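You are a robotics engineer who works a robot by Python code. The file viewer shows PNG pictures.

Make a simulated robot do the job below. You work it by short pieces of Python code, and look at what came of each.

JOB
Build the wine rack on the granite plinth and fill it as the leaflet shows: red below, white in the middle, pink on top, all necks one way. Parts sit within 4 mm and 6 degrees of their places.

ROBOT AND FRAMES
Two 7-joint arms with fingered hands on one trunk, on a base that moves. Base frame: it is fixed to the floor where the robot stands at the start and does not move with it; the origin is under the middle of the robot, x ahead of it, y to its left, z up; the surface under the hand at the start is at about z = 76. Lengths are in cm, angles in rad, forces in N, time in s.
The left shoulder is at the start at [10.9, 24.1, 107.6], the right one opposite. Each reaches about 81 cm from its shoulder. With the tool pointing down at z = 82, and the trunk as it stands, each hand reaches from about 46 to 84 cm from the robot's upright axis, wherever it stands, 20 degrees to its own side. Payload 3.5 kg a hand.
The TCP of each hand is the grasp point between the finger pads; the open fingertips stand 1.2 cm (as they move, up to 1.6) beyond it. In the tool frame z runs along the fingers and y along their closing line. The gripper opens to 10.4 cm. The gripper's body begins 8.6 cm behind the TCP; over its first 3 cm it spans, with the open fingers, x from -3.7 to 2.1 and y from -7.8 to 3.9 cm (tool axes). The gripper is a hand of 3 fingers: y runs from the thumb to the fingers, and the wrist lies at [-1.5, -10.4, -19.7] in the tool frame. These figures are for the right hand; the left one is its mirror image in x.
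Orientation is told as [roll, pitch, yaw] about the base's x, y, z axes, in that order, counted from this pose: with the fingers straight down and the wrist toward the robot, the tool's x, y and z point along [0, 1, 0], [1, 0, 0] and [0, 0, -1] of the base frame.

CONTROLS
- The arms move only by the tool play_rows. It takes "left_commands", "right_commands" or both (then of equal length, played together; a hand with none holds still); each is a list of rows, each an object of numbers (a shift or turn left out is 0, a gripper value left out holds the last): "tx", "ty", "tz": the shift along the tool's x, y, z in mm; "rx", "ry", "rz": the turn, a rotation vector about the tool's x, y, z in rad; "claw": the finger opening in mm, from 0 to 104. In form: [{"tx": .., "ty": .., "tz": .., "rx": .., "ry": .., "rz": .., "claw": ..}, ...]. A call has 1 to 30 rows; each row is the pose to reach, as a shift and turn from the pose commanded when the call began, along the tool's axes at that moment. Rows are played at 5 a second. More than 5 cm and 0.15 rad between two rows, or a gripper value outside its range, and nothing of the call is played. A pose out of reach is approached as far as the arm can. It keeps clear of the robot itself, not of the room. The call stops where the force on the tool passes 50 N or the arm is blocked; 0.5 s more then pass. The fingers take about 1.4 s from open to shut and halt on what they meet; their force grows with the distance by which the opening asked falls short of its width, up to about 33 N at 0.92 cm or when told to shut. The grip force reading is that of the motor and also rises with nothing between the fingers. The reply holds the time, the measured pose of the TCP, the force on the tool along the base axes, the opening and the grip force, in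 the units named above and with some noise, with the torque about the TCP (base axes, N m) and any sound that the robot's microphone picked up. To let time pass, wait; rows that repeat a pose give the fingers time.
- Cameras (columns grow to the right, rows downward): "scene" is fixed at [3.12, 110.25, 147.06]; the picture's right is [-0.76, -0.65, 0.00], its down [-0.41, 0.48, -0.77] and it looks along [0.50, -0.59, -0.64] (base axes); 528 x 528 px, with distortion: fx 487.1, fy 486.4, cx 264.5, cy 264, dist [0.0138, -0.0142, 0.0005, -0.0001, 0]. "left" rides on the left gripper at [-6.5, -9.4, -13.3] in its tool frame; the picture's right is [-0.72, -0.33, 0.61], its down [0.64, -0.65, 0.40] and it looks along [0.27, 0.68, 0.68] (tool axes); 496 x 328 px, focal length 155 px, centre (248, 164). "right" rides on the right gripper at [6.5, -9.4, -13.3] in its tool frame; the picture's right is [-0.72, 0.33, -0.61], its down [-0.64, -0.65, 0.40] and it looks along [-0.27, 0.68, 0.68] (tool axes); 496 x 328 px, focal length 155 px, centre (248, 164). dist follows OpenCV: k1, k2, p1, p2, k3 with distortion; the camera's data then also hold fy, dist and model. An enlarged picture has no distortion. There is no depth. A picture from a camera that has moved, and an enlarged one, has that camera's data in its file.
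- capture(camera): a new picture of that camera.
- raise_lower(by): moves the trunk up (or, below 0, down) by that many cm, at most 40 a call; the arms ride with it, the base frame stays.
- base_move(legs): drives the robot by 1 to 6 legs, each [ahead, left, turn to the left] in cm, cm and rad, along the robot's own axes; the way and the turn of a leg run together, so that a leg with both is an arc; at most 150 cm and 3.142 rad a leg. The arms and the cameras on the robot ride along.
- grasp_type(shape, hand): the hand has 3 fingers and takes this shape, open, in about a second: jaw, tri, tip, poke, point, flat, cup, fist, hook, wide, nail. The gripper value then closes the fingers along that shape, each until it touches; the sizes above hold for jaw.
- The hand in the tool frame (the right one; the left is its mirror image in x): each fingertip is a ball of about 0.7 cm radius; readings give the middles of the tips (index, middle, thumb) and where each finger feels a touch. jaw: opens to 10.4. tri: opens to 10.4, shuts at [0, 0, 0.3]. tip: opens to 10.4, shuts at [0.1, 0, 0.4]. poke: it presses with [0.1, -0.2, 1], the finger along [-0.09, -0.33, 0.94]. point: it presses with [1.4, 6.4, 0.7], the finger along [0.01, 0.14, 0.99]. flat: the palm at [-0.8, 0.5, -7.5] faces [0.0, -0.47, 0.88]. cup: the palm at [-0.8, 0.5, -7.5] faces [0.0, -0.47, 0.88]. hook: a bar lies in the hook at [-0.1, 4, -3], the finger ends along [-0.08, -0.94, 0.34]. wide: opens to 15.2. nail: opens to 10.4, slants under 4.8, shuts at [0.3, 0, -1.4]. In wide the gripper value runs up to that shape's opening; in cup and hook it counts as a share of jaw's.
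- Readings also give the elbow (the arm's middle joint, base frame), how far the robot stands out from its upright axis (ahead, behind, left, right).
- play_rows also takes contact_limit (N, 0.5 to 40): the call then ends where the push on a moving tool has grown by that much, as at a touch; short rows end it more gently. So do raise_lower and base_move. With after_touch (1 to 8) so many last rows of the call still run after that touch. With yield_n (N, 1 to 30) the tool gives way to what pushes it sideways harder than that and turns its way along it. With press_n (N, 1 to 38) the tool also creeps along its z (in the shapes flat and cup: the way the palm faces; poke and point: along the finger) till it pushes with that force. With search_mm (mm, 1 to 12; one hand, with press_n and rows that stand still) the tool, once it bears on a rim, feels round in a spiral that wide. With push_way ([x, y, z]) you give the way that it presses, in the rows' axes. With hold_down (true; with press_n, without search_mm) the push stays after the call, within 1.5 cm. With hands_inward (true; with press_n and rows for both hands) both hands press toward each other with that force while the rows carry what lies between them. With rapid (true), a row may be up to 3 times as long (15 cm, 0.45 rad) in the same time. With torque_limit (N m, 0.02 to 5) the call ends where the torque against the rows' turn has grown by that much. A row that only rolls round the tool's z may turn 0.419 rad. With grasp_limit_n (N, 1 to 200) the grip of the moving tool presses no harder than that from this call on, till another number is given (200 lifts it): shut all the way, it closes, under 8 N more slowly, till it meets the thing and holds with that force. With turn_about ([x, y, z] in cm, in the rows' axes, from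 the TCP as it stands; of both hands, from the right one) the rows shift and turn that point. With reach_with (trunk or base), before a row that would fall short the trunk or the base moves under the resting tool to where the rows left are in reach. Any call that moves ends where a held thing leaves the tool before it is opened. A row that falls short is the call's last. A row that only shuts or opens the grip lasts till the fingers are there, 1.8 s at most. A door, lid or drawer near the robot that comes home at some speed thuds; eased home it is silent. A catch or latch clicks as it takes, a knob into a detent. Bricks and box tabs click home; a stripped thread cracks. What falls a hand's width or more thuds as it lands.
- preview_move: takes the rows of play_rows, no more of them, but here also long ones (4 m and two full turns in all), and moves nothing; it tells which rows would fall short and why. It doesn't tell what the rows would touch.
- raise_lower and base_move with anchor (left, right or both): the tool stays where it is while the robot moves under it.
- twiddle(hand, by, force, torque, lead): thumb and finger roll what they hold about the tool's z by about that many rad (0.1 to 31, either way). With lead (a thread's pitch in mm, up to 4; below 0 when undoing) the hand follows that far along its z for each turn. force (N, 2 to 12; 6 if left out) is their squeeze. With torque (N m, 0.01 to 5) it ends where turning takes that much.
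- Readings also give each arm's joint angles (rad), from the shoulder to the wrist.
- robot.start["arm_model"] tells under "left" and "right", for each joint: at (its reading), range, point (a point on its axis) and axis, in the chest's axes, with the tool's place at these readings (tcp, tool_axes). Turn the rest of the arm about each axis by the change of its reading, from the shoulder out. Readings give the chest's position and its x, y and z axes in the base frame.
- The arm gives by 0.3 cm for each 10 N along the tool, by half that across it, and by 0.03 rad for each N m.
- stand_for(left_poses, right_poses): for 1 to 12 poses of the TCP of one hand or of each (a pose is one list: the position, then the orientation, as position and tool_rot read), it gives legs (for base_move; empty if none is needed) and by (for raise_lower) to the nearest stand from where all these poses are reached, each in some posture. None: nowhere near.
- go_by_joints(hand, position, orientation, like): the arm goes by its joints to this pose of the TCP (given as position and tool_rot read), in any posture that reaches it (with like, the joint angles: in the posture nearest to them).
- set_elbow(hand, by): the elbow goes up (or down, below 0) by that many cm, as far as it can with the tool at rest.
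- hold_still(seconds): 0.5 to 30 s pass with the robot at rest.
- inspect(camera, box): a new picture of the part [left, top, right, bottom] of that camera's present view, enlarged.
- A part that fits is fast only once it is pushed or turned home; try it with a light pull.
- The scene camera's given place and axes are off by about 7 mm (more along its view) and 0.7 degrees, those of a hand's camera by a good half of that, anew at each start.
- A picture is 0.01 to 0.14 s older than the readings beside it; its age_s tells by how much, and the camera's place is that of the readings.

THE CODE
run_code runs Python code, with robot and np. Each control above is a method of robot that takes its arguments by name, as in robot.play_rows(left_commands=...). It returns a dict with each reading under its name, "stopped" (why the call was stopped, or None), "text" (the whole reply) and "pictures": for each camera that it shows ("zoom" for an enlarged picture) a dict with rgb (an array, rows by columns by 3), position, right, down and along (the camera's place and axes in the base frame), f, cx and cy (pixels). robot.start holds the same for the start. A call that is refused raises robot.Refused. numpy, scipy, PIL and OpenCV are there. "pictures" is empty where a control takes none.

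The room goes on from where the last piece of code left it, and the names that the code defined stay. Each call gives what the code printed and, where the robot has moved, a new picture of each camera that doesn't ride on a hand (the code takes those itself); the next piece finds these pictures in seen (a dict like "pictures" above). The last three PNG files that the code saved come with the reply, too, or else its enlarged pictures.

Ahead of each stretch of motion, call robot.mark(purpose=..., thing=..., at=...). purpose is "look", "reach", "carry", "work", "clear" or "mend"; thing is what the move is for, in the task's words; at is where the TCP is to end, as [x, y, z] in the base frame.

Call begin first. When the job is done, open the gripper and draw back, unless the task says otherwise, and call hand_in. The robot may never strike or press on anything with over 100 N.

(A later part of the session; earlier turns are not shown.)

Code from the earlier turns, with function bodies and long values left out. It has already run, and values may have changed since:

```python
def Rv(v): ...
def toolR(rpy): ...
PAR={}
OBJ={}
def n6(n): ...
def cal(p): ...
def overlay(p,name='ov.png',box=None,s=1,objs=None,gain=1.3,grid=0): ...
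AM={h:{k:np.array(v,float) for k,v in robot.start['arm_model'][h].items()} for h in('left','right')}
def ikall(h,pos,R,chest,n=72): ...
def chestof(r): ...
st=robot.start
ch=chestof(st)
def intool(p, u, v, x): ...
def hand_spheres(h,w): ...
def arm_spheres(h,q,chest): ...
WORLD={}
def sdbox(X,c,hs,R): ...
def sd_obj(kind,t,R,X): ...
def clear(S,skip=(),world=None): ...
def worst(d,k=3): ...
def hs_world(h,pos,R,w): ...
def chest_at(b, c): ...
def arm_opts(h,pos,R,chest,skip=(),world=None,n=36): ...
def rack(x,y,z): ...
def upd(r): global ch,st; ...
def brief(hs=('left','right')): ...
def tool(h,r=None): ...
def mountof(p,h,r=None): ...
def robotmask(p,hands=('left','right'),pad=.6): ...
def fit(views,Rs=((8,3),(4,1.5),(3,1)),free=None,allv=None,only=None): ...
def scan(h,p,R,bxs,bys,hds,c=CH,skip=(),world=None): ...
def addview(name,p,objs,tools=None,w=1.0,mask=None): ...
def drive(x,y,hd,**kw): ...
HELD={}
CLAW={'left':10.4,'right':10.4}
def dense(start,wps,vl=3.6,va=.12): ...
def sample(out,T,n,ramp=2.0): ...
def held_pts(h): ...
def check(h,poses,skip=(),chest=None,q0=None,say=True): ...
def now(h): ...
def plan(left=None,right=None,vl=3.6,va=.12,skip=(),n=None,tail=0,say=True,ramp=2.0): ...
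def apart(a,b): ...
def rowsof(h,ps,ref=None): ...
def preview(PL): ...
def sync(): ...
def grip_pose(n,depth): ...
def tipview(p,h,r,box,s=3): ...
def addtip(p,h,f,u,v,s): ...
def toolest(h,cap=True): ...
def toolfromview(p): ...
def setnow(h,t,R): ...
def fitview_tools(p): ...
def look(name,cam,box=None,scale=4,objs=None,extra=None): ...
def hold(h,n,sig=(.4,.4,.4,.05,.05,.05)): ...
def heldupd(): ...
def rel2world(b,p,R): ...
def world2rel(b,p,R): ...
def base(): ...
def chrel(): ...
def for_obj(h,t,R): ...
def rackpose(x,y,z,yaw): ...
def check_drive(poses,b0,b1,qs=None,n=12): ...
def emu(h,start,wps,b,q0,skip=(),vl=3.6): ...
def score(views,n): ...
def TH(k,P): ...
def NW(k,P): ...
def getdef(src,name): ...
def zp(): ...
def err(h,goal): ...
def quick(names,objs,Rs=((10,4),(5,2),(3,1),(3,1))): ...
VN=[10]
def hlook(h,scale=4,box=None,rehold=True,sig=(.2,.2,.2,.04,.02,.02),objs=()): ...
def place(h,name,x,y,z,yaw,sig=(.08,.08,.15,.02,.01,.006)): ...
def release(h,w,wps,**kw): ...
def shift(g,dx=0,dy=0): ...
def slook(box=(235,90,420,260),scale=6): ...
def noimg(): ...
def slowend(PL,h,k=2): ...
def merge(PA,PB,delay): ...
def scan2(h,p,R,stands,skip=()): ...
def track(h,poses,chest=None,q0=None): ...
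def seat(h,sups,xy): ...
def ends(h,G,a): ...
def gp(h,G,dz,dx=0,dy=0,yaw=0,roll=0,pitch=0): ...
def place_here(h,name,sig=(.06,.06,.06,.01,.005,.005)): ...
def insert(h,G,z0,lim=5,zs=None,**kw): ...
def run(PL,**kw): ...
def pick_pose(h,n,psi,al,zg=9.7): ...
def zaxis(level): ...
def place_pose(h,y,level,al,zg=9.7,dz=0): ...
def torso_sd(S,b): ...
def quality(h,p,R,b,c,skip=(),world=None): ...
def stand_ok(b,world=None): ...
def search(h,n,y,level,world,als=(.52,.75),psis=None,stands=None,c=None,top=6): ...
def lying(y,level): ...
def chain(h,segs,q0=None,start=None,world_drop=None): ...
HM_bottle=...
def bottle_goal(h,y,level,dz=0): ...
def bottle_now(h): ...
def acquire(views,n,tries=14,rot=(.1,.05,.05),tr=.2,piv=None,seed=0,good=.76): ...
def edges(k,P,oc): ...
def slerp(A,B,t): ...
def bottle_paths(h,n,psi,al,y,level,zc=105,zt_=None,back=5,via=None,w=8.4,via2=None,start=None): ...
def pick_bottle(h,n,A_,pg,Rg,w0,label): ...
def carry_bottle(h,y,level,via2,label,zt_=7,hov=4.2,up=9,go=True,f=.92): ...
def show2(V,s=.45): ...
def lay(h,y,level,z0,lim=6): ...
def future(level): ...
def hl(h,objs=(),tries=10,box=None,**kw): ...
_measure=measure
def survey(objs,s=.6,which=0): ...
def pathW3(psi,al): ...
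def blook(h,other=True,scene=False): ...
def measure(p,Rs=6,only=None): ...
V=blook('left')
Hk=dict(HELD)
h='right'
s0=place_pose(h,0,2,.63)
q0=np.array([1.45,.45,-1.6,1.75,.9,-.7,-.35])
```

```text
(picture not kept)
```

```python
h='right'; HELD.pop('right'); WORLD['x']=lying(0,2)
def pathW2(psi,al,s0):
    pg,Rg=pick_pose(h,'W2',np.radians(psi),al); hh=Rg[:,2]*[1,1,0]; hh/=np.linalg.norm(hh); t0,R0_=s0; top=pg-hh*7; top[2]=99
    A_=[(t0+[0,0,8],R0_,6.8,5),(np.array([50,16,106]),slerp(R0_,Rg,.5),7.5,8),(top,slerp(R0_,Rg,.95),8.2,6),(pg-hh*3+[0,0,4],Rg,8.2,3),(pg,Rg,8.2)]
    pp,Rp=place_pose(h,-8.5,2,al+.08); B_=[(pg+[1,-1,21],Rg,0,6),(np.array([52,13,110]),slerp(Rg,Rp,.5),0,10),(pp+[0,0,11],slerp(Rg,Rp,.92),0,5),(pp+[0,0,3.5],Rp,0)]
    return A_,B_,pg,Rg
for psi,al in((116,.5),(124,.5),(124,.4)):
    print('right',psi); A_,B_,pg,Rg=pathW2(psi,al,s0); chain(h,[(A_,['W2'],None),(B_,[],'W2')],q0=q0,start=(*s0,6.8))
WORLD.pop('x'); HELD.update(Hk)
t0,R0_=now('left')[:2]; park=rel2world(base(),[50,25,111],toolR([0,0,-.15]))
PA=release('left',6.8,[(t0+[0,0,8],R0_,6.8,5),(*park,2.7)],vl=3.8,va=.13)
setnow('right',*toolest('right'))
PB=carry_bottle('right',0,2,[(51,3,105,.5)],'white wine bottle',hov=3.8,zt_=15,up=10,go=False)
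PL=merge(PA,PB,2); preview(PL); noimg()
```

```text
right 116
right 22 rows | fingers x 0.6@0 B5 0.6@0 MF 1.9@0 | hand B5 2.6@18 W2 3.3@21 x 4.1@0 | arm x 8.7@19 table 9.8@21 B3 10.8@21
   unreachable [] min margin 0.27 end q [ 0.49  0.27 -1.32  1.87  0.38 -0.51  1.3 ] elbow [ 28.47 -21.35  93.23]
   max joint step 0.13 torso 2.8 min|q6| 0.51 min elbow z 93
right 23 rows | fingers x 2.1@22 MF 3.8@22 B5 4.2@1 | hand B5 3.7@1 B1 5.8@0 x 7.1@1 | held table 0.7@0 MF 1.8@22 MB 2.5@22 | arm x 8.8@0 table 10.0@0 B3 11.5@0
   unreachable [] min margin 0.24 end q [ 1.22  0.64 -1.16  1.86  1.16 -0.94 -0.73] elbow [ 40.34 -32.15 110.02]
   max joint step 0.16 torso 2.9 min|q6| 0.56 min elbow z 93
right 124
right 22 rows | fingers x 0.6@0 B5 0.6@0 MF 1.8@0 | hand B5 1.1@18 W2 3.3@21 x 3.5@18 | arm x 5.8@19 B3 8.3@21 B4 9.9@21
   unreachable [] min margin 0.39 end q [ 0.65  0.28 -1.41  1.8   0.71 -0.44  1.1 ] elbow [ 32.41 -21.6   95.24]
   max joint step 0.12 torso 5.6 min|q6| 0.44 min elbow z 95
right 23 rows | fingers x 2.1@22 B5 3.7@1 MF 3.8@22 | hand B5 2.9@1 B1 4.9@0 x 5.3@1 | held table 0.7@0 MF 1.8@22 MB 2.5@22 | arm x 6.0@0 B3 9.1@0 B5 10.1@0
   unreachable [] min margin 0.32 end q [ 1.27  0.65 -1.23  1.86  1.18 -0.9  -0.71] elbow [ 40.57 -32.48 111.07]
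   max joint step 0.15 torso 5.7 min|q6| 0.48 min elbow z 95
right 124
right 22 rows | fingers x 0.6@0 B5 0.7@0 MF 1.9@0 | hand B5 0.8@18 x 2.9@18 B1 3.6@21 | arm x 5.4@19 B3 7.0@21 B4 8.8@20
   unreachable [] min margin 0.41 end q [ 0.65  0.29 -1.43  1.74  0.9  -0.3   0.97] elbow [ 32.48 -21.95  95.36]
   max joint step 0.12 torso 6.3 min|q6| 0.30 min elbow z 95
right 23 rows | fingers x 2.1@22 B5 3.4@2 MF 3.8@22 | hand B5 2.7@1 B1 4.3@0 x 4.9@1 | held table 0.7@0 MF 1.8@22 MB 2.5@22 | arm x 5.7@0 B3 7.7@0 B4 9.3@0
   unreachable [] min margin 0.34 end q [ 1.27  0.61 -1.18  1.78  1.28 -0.99 -0.76] elbow [ 41.23 -31.44 110.94]
   max joint step 0.16 torso 6.4 min|q6| 0.35 min elbow z 95
left 15 rows | fingers B5 0.6@0 MF 1.8@0 UL 4.7@0 | hand B5 3.8@0 W2 7.5@0 MF 8.4@0 | arm P2 5.5@0 W2 11.2@0 B5 13.7@0
   unreachable [] min margin 0.32 end q [ 1.47  1.   -0.94  2.05  1.19 -1.57  0.77] elbow [ 36.84  56.15 118.47]
   hands apart 19.8
right 23 rows | fingers B5 2.0@21 B4 2.8@0 B3 3.9@0 | hand B4 3.3@0 B3 8.1@0 B5 8.3@21 | held table 0.4@0 MF 2.3@21 MB 3.1@21 | arm B4 13.9@0 table 14.8@0 MF 17.1@0
   unreachable [] min margin 0.36 end q [ 1.54  0.45 -1.58  1.81  0.99 -0.74 -0.31] elbow [ 45.06 -26.94 116.31]
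   hands apart -0.4
   preview: ['every row is in reach']
   merged 25 rows; apart 17.3@21
   preview: ['every row is in reach']
at 241 s; pictures: scene, none.png
```

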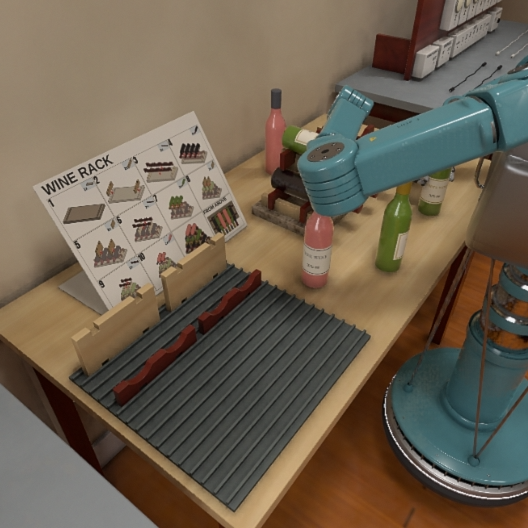

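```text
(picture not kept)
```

```python
import inspect as _i
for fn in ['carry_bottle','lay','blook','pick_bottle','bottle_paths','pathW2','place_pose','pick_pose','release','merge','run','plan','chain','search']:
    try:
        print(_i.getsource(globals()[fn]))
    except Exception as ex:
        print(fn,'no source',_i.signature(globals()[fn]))
print(HELD,CLAW, base())
print(type(PL), PL.keys() if hasattr(PL,'keys') else len(PL))
```

```text
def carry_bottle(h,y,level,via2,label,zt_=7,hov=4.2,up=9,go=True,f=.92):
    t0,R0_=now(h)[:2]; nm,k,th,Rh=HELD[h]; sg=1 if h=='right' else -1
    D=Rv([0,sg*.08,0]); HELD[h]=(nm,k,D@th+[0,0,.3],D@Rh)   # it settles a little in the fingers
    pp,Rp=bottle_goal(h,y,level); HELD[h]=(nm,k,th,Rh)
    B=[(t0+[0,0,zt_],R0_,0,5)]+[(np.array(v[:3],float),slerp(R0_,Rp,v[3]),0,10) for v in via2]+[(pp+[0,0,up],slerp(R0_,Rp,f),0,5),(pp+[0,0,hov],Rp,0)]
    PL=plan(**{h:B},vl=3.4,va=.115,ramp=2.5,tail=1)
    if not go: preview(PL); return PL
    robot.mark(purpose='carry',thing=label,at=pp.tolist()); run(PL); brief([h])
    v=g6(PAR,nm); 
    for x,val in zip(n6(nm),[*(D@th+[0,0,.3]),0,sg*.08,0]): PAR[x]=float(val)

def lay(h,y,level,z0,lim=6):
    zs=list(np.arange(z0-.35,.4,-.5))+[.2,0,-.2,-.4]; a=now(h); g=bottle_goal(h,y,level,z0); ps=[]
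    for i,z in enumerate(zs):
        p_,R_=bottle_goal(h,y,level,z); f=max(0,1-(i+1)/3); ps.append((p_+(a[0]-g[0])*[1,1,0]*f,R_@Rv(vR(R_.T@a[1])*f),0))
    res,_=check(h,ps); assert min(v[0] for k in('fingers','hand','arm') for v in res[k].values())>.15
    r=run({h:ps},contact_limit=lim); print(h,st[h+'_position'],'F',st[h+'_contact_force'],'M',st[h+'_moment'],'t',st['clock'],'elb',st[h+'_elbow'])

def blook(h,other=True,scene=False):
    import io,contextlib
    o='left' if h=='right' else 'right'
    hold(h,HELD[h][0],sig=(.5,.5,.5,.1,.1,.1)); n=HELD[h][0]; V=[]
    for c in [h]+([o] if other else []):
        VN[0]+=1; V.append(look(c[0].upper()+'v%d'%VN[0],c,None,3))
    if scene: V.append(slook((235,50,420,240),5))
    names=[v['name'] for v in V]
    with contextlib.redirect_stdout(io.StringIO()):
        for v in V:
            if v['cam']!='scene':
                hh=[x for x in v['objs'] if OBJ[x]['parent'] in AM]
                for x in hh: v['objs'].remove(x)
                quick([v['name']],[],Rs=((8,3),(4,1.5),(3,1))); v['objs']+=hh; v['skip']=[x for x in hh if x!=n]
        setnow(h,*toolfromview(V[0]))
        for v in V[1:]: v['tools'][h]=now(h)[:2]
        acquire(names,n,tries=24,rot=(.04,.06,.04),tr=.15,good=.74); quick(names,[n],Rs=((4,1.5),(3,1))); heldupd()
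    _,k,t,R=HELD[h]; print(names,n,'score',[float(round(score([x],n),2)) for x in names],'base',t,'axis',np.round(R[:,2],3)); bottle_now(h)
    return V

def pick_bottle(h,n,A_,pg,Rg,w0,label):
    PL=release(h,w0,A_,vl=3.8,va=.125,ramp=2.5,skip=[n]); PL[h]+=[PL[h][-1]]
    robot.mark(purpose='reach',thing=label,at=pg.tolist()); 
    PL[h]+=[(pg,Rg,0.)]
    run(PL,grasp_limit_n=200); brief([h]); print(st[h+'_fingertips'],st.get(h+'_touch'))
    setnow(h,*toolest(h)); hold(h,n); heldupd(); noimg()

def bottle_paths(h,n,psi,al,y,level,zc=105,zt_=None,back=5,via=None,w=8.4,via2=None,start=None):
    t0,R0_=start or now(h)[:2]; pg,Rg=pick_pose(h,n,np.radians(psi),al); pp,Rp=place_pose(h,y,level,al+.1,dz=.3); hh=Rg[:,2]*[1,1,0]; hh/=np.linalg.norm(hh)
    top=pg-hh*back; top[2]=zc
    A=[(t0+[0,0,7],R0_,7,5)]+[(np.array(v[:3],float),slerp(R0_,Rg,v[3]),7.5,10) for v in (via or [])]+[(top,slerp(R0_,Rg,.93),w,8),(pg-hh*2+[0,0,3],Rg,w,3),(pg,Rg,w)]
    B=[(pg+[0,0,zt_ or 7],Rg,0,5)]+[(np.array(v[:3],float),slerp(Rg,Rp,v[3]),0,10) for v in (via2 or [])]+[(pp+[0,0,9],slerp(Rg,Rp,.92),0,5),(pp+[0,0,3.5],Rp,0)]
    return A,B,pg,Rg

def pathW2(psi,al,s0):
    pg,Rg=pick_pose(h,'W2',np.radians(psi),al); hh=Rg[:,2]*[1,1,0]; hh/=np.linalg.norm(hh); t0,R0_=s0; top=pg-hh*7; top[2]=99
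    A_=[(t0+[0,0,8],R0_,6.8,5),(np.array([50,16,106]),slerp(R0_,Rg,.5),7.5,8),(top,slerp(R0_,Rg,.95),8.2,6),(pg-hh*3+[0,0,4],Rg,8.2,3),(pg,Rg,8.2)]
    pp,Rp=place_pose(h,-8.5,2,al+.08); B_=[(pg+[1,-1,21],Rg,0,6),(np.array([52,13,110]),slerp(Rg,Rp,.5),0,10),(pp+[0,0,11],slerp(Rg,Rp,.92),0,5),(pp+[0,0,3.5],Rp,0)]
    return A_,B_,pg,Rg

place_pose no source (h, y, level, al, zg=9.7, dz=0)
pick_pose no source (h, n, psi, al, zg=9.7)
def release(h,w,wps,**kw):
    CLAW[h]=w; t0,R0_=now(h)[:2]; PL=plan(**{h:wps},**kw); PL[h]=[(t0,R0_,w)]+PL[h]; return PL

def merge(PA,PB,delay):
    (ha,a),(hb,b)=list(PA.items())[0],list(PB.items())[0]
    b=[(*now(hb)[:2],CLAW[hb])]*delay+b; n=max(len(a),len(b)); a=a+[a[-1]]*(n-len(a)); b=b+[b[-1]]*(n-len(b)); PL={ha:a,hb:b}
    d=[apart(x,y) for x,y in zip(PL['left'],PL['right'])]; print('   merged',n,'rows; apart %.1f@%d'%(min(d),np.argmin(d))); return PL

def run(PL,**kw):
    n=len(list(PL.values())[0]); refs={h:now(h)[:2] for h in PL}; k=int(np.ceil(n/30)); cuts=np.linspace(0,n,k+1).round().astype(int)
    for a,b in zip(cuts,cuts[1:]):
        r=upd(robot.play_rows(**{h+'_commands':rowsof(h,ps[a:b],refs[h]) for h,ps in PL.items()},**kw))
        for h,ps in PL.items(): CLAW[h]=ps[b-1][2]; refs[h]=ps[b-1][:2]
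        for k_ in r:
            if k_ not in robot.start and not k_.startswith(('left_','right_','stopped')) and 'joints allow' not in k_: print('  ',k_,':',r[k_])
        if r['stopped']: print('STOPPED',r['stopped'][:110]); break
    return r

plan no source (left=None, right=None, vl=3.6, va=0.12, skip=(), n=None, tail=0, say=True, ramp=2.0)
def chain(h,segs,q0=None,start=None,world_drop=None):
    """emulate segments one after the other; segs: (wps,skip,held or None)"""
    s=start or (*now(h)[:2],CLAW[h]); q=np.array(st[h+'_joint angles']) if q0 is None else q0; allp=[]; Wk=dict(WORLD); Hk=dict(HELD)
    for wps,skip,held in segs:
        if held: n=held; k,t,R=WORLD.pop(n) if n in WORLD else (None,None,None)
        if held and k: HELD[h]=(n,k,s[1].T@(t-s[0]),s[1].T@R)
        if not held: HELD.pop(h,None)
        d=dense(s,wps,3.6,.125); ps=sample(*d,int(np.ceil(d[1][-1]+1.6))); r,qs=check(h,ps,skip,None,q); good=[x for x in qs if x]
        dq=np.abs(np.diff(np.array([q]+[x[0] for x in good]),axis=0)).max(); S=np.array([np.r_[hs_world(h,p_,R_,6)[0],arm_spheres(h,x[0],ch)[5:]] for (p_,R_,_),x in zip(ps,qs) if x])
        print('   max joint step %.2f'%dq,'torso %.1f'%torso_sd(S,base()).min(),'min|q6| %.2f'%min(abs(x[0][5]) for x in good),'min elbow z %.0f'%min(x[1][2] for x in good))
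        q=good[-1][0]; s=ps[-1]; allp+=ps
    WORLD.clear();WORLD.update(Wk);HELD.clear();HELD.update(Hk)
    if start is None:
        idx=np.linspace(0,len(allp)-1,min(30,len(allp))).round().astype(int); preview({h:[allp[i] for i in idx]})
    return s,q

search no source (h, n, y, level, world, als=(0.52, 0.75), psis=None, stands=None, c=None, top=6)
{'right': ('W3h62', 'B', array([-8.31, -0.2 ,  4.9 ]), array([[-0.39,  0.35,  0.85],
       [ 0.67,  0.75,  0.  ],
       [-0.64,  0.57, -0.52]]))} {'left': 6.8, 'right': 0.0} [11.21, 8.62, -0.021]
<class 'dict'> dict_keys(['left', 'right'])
at 241 s; pictures: none, as the robot has not moved
```

```python
h='right'
pp_=PL['right'][-1][0]
print(len(PL['left']),PL['left'][0][0],PL['left'][-1][0],pp_)
robot.mark(purpose='carry',thing='white wine bottle',at=pp_.tolist())
nm,k,th,Rh=HELD[h]
r=run(PL); brief()
D=Rv([0,.08,0])
for x,val in zip(n6(nm),[*(D@th+[0,0,.3]),0,.08,0]): PAR[x]=float(val)
V=blook('right'); show2(V)
```

```text
25 [63.03 18.76 93.88] [ 61.72  32.56 111.  ] [63.66 10.62 97.75]
t 247.3 stopped None base [11.21, 8.62, -0.021] chest [15.79, 8.3, 121.11] pitch 0.124
left [61.71, 32.42, 110.99] [0.003, 0.003, -0.173] F [-0.4, 0.3, 0.0] M [-0.01, -0.01, -0.01] w 2.62 0.0 q [ 1.48  1.01 -0.95  2.06  1.19 -1.57  0.77] elb [36.56, 56.12, 118.63]
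right [63.58, 10.56, 97.76] [-0.62, -0.004, 1.63] F [-0.1, 0.2, -7.0] M [0.02, 0.03, 0.01] w 4.16 32.9 q [ 1.52  0.45 -1.57  1.82  0.98 -0.75 -0.3 ] elb [44.83, -26.72, 116.11]
['Rv84', 'Lv85'] W3h65 score [0.79, 0.82] base [-7.66 -0.43  6.12] axis [ 0.76  0.03 -0.65]
  bottle base [ 7.13 -0.27 21.27] axis z 97.37 dir [-1.    0.03  0.08] at rails [array([-0.19, 21.46]), array([ 0.13, 22.23])]
at 247 s; pictures: scene, o1.png
```

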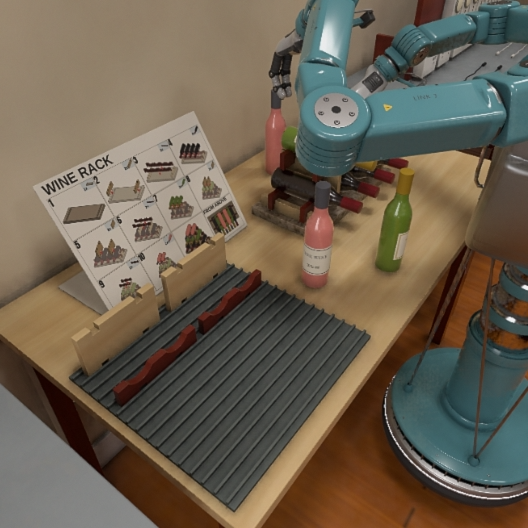

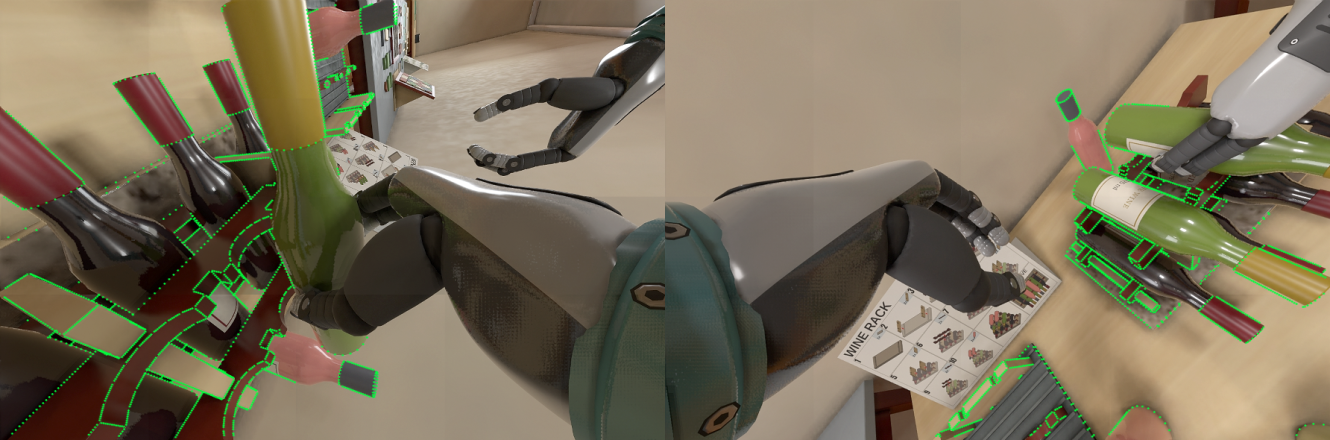

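```python
print(zaxis(2), bottle_goal('right',0,2)[0], now('right')[0])
robot.mark(purpose='carry',thing='white wine bottle',at=bottle_goal('right',0,2)[0].tolist())
lay('right',0,2,3.6)
V=blook('right'); show2(V)
```

```text
93.85192509330257 [63.69 10.56 93.57] [63.58 10.61 97.88]
right 10 rows | fingers B5 0.2@9 MF 0.2@9 UL 3.8@9 | hand B5 4.5@9 MF 6.3@9 UL 9.5@9 | held MB -1.9@9 MF -1.8@9 B5 2.6@6 | arm MF 14.0@9 UR 14.6@9 B5 17.6@9
   unreachable [] min margin 0.68 end q [ 1.42  0.46 -1.62  1.8   0.77 -0.65 -0.28] elbow [ 44.24 -27.19 113.09]
STOPPED stopped in row 10 (right hand): the force on the tool changed by as much as was asked; the commanded pose now 
right [63.88, 10.41, 93.63] F [-2.3, 0.1, -3.8] M [0.0, 0.06, -0.08] t 250.1 elb [44.24, -27.37, 113.11]
['Rv86', 'Lv87'] W3h66 score [0.47, 0.78] base [-7.78 -0.15  6.13] axis [ 0.76  0.   -0.65]
  bottle base [ 7.48  0.16 17.89] axis z 94.0 dir [-1.   -0.03  0.01] at rails [array([ 0.08, 17.91]), array([-0.21, 17.95])]
at 250 s; pictures: scene, o1.png
```

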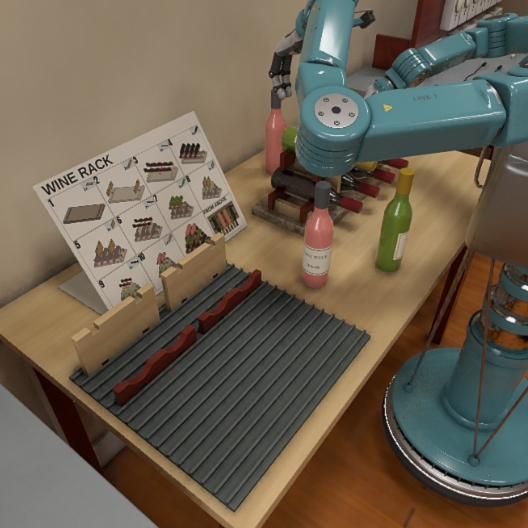

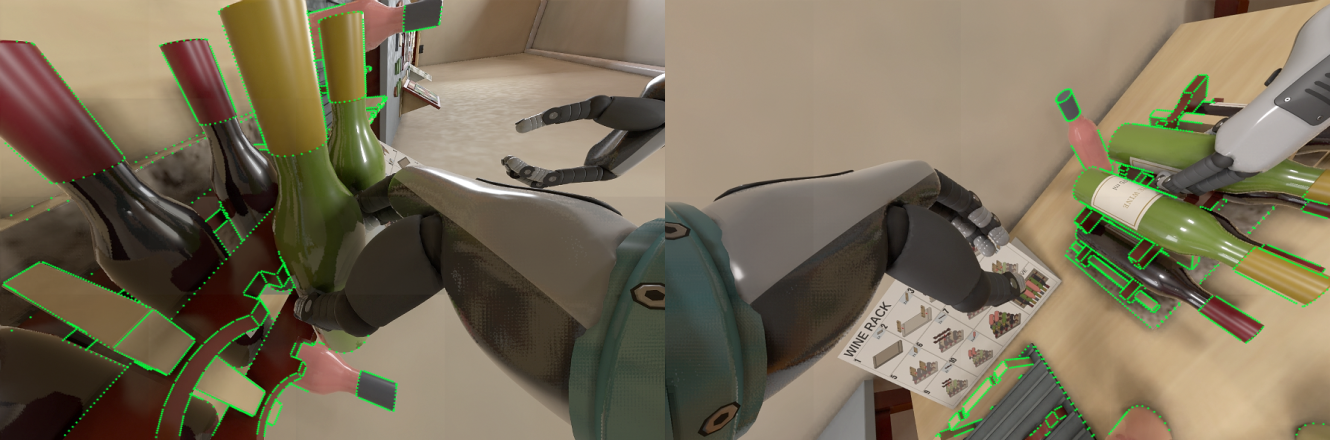

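```python
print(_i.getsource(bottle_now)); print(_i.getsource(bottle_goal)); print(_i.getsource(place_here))
print(st['right_fingertips'], st.get('right_touch'))
V=blook('right',scene=False)
overlay(V[0],'o1.png',1); overlay(V[1],'o2.png',1)
```

```text
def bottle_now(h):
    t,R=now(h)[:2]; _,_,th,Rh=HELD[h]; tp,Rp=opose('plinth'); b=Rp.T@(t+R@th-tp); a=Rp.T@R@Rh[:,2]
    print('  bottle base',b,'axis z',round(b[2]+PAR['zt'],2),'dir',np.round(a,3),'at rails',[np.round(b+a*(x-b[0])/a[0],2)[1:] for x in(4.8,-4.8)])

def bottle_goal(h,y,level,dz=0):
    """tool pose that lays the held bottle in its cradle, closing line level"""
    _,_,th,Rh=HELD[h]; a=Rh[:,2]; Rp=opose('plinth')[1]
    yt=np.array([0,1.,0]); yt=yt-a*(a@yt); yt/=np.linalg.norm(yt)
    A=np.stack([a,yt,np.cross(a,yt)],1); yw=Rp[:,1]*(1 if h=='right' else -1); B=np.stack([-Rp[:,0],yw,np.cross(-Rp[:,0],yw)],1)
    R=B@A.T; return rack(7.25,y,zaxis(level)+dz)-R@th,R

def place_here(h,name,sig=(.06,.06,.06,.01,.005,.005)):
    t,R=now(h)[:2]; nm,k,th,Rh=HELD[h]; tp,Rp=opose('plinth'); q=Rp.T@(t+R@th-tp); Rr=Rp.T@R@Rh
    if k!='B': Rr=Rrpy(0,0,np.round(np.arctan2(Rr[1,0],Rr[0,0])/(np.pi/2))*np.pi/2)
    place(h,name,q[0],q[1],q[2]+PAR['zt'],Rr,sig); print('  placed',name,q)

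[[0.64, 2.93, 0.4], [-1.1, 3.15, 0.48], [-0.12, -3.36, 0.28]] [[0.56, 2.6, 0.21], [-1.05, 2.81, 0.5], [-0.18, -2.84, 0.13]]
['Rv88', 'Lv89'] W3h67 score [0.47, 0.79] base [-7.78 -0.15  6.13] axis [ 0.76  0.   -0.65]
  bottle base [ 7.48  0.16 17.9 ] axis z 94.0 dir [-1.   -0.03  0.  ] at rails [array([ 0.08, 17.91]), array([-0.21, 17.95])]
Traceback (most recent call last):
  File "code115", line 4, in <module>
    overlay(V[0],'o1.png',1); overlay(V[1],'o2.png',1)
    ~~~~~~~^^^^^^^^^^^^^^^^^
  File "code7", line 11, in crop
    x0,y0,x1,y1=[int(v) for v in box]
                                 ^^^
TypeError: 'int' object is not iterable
at 250 s; pictures: 1884_zoom.png, 1885_zoom.png, 1886_zoom.png
```

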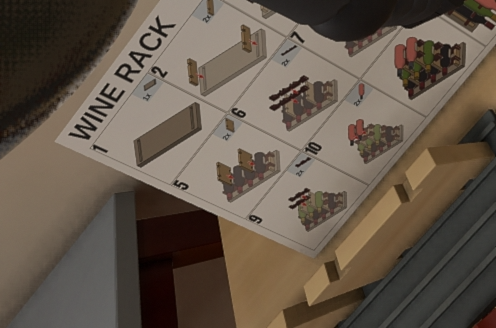

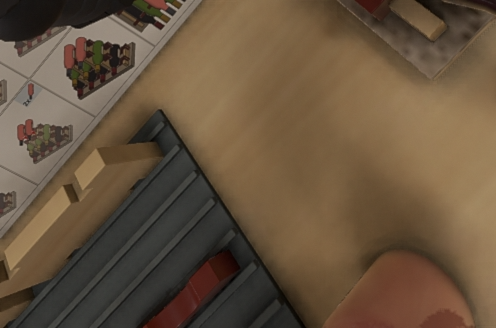

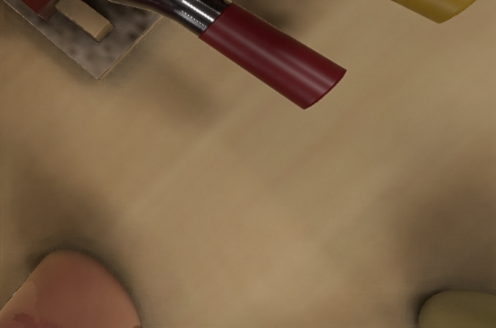

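```python
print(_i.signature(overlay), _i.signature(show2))
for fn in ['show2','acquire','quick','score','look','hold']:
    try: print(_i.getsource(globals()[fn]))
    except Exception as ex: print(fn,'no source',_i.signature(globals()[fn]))
overlay(V[0],'o1.png',s=1); overlay(V[1],'o2.png',s=1)
```

```text
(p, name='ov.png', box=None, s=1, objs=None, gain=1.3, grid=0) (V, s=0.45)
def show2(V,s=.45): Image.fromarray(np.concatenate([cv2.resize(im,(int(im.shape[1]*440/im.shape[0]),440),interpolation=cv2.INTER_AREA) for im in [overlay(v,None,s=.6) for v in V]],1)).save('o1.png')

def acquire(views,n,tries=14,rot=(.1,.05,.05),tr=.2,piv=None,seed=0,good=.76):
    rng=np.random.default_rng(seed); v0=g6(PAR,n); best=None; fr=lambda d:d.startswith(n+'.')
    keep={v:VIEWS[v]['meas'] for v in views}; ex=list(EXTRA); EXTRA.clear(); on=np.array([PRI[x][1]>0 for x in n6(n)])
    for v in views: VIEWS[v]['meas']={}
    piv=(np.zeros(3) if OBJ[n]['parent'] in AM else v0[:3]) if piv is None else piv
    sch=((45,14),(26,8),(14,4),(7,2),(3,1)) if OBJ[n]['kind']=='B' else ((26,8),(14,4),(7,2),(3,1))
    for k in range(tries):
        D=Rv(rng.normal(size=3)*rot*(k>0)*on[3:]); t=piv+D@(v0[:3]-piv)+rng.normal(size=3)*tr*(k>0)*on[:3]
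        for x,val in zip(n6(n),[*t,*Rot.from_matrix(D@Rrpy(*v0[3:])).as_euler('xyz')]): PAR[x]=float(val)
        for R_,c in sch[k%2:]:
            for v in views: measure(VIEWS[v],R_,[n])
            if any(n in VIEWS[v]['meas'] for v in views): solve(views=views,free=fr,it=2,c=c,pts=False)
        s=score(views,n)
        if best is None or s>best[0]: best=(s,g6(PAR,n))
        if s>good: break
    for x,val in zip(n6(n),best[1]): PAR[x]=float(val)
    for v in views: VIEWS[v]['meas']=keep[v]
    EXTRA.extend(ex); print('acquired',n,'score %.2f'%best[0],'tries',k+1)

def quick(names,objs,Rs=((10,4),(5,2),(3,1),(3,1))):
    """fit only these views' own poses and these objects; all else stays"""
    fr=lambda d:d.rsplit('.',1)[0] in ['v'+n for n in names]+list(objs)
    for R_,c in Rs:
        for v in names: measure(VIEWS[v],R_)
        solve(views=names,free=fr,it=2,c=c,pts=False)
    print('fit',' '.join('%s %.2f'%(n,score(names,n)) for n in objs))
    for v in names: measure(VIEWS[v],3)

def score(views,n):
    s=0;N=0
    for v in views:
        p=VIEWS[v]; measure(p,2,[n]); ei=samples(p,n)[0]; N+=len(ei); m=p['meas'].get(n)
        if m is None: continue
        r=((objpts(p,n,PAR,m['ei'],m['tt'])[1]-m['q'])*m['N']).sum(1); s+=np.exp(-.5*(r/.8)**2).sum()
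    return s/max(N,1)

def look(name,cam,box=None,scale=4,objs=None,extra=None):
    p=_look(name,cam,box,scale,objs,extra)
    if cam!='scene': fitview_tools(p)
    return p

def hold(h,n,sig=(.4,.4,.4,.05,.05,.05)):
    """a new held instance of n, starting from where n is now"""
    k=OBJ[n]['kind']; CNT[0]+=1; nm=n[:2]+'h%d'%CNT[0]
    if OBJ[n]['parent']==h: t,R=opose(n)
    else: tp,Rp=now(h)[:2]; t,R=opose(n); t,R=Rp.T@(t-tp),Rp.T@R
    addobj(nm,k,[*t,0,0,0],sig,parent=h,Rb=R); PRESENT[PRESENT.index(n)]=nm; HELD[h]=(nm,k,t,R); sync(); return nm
at 250 s; pictures: o1.png, o2.png
```

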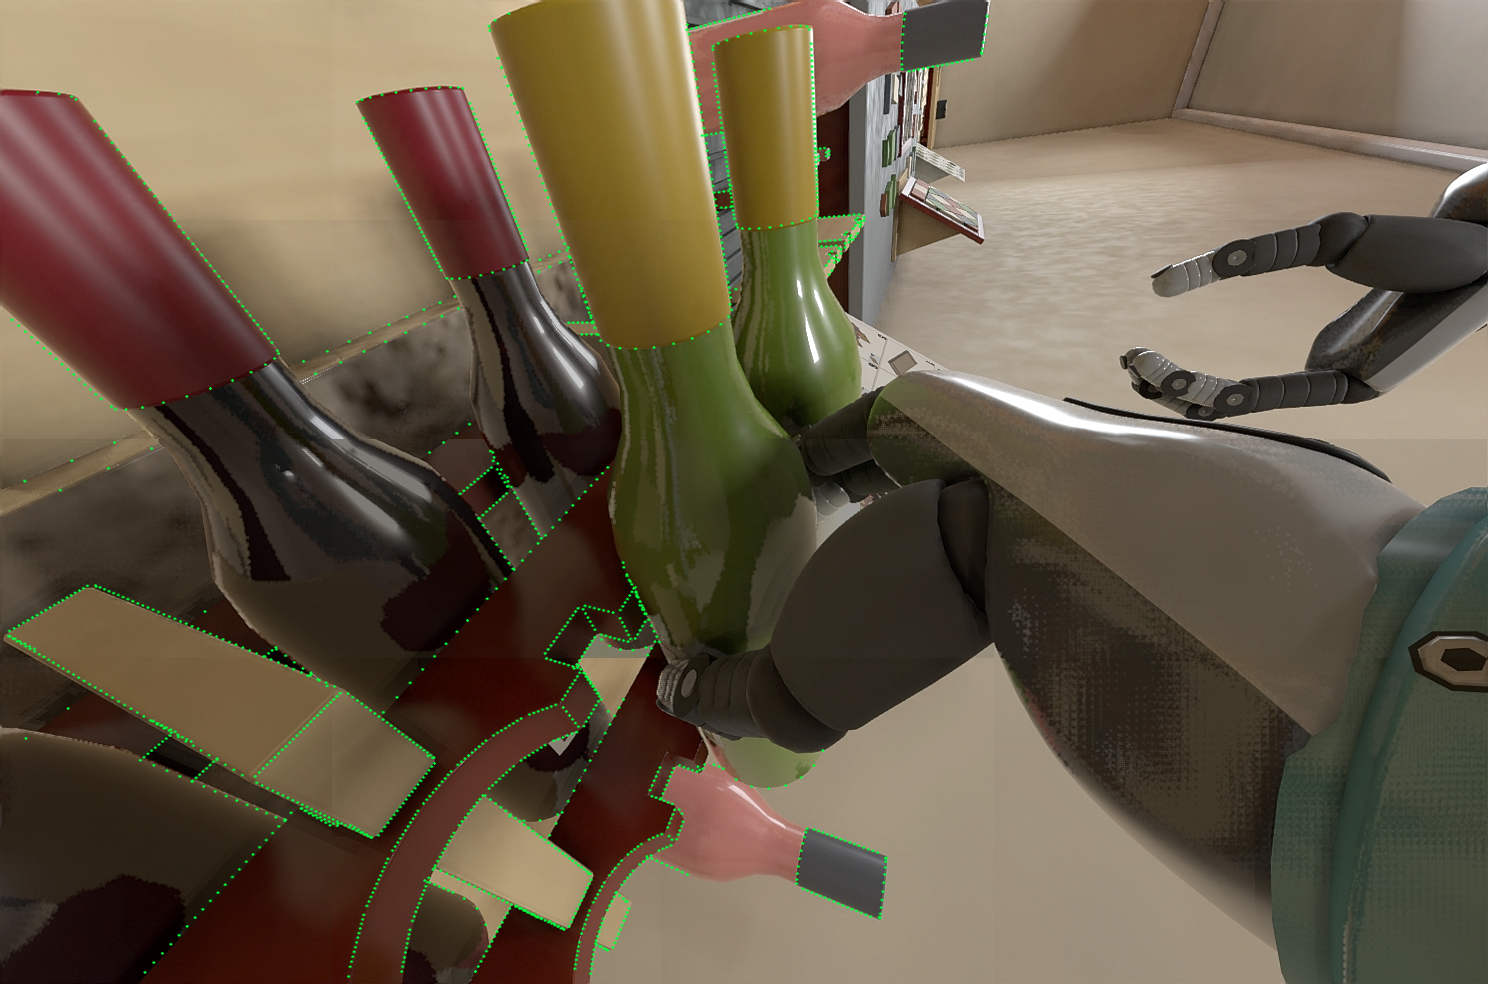

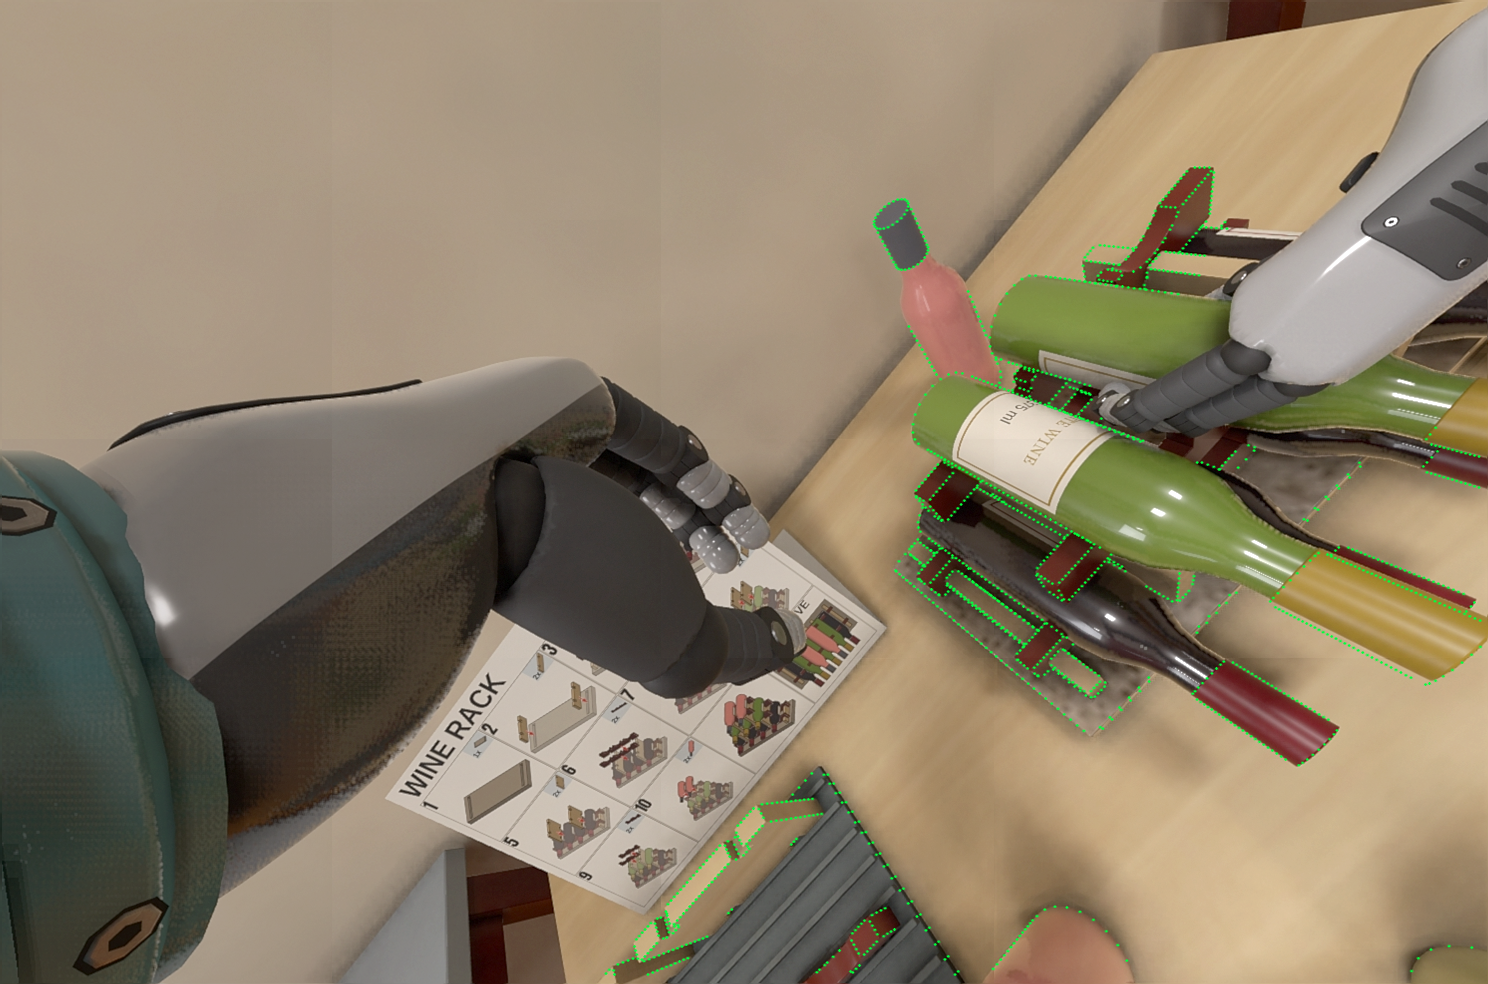

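```python
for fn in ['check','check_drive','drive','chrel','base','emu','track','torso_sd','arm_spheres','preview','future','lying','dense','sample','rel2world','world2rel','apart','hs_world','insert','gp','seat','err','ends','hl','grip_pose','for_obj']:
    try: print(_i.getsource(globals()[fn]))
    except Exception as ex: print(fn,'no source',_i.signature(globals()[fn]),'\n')
print(ch)
noimg()
```

```text
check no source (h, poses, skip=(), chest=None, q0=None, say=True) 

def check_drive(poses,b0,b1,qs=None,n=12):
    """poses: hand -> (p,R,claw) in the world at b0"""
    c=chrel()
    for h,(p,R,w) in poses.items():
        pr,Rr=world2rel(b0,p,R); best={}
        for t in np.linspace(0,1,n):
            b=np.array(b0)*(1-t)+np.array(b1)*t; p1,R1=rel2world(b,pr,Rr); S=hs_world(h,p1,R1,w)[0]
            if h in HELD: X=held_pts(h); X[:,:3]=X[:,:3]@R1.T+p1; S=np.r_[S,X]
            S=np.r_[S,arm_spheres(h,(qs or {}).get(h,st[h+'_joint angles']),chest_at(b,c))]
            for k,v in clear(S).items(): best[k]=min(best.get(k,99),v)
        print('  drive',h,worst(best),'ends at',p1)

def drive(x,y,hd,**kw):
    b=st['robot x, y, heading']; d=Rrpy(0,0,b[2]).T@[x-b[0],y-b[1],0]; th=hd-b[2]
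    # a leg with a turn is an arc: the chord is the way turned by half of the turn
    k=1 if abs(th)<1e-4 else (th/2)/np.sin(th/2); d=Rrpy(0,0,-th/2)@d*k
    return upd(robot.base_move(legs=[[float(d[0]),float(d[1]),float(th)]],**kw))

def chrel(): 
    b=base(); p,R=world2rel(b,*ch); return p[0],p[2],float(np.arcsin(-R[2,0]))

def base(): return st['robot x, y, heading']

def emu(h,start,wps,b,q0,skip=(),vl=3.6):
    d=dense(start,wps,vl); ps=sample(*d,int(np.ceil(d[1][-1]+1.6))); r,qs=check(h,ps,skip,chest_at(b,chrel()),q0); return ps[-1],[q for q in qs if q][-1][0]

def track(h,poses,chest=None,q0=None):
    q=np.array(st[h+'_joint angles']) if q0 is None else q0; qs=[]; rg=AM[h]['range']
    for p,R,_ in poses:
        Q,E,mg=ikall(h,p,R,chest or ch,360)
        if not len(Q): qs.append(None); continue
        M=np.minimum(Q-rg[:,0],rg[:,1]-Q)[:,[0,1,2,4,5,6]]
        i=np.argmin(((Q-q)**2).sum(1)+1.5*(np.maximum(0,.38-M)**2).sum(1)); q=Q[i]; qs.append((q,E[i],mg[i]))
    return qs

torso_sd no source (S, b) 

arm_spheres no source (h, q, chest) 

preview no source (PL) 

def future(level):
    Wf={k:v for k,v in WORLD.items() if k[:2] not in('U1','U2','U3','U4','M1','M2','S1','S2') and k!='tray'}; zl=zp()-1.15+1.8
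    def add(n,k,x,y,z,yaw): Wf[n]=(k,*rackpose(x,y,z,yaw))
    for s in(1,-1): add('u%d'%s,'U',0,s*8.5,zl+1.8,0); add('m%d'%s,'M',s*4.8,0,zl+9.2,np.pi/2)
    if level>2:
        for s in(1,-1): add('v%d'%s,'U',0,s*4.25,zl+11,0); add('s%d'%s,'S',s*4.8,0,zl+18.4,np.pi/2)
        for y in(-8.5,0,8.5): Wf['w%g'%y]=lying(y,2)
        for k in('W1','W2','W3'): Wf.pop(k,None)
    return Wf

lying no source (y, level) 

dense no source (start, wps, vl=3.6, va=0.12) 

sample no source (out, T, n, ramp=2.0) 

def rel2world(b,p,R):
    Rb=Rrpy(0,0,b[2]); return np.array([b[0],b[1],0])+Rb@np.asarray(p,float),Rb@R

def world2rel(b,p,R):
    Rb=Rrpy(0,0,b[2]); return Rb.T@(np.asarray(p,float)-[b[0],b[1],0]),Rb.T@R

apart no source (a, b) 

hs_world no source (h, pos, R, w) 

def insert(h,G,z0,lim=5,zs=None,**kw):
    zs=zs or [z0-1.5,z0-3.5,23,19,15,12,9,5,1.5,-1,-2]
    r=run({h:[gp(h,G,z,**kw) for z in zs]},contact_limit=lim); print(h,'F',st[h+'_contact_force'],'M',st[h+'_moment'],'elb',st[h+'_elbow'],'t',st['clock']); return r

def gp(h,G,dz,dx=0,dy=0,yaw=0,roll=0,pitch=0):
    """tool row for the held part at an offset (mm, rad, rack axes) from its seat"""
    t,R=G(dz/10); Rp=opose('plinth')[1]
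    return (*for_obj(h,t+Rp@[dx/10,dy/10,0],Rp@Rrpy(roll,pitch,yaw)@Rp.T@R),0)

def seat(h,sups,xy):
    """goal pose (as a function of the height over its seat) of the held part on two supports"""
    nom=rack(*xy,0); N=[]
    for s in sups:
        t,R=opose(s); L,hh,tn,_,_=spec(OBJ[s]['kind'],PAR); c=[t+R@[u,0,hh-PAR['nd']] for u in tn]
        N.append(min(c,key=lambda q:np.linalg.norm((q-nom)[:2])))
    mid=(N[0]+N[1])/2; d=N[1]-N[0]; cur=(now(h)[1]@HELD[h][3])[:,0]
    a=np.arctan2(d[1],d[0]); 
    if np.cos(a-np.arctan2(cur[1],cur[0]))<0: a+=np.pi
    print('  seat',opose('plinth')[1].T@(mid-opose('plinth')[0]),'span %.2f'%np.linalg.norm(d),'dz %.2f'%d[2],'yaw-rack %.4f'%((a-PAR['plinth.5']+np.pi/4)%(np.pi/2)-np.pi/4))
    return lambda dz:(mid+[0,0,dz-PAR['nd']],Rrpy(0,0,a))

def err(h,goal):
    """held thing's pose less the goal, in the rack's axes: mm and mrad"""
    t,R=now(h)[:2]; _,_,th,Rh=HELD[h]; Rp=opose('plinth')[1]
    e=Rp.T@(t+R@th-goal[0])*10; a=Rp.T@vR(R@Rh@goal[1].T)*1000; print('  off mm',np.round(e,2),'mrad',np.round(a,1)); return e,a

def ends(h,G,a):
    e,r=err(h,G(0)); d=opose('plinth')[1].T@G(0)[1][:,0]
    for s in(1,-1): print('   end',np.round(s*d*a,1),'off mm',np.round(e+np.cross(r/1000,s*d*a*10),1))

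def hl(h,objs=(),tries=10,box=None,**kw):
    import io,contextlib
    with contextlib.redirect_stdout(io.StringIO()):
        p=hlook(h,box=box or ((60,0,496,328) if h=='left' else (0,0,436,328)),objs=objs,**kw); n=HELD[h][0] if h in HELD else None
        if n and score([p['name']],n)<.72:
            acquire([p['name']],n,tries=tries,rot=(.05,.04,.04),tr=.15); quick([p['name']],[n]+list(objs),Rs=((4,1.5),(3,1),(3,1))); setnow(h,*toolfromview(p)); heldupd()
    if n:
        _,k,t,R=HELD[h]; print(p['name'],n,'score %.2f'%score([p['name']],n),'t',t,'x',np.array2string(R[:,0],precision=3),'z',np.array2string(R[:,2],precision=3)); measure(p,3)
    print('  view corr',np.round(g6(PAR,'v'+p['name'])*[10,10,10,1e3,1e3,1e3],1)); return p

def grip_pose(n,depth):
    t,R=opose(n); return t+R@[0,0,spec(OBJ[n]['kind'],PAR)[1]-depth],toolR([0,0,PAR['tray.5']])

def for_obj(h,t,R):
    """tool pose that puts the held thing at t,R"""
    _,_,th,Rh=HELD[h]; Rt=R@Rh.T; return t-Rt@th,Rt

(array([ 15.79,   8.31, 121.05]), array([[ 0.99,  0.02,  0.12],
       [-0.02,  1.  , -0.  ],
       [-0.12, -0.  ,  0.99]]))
at 250 s; pictures: none.png
```

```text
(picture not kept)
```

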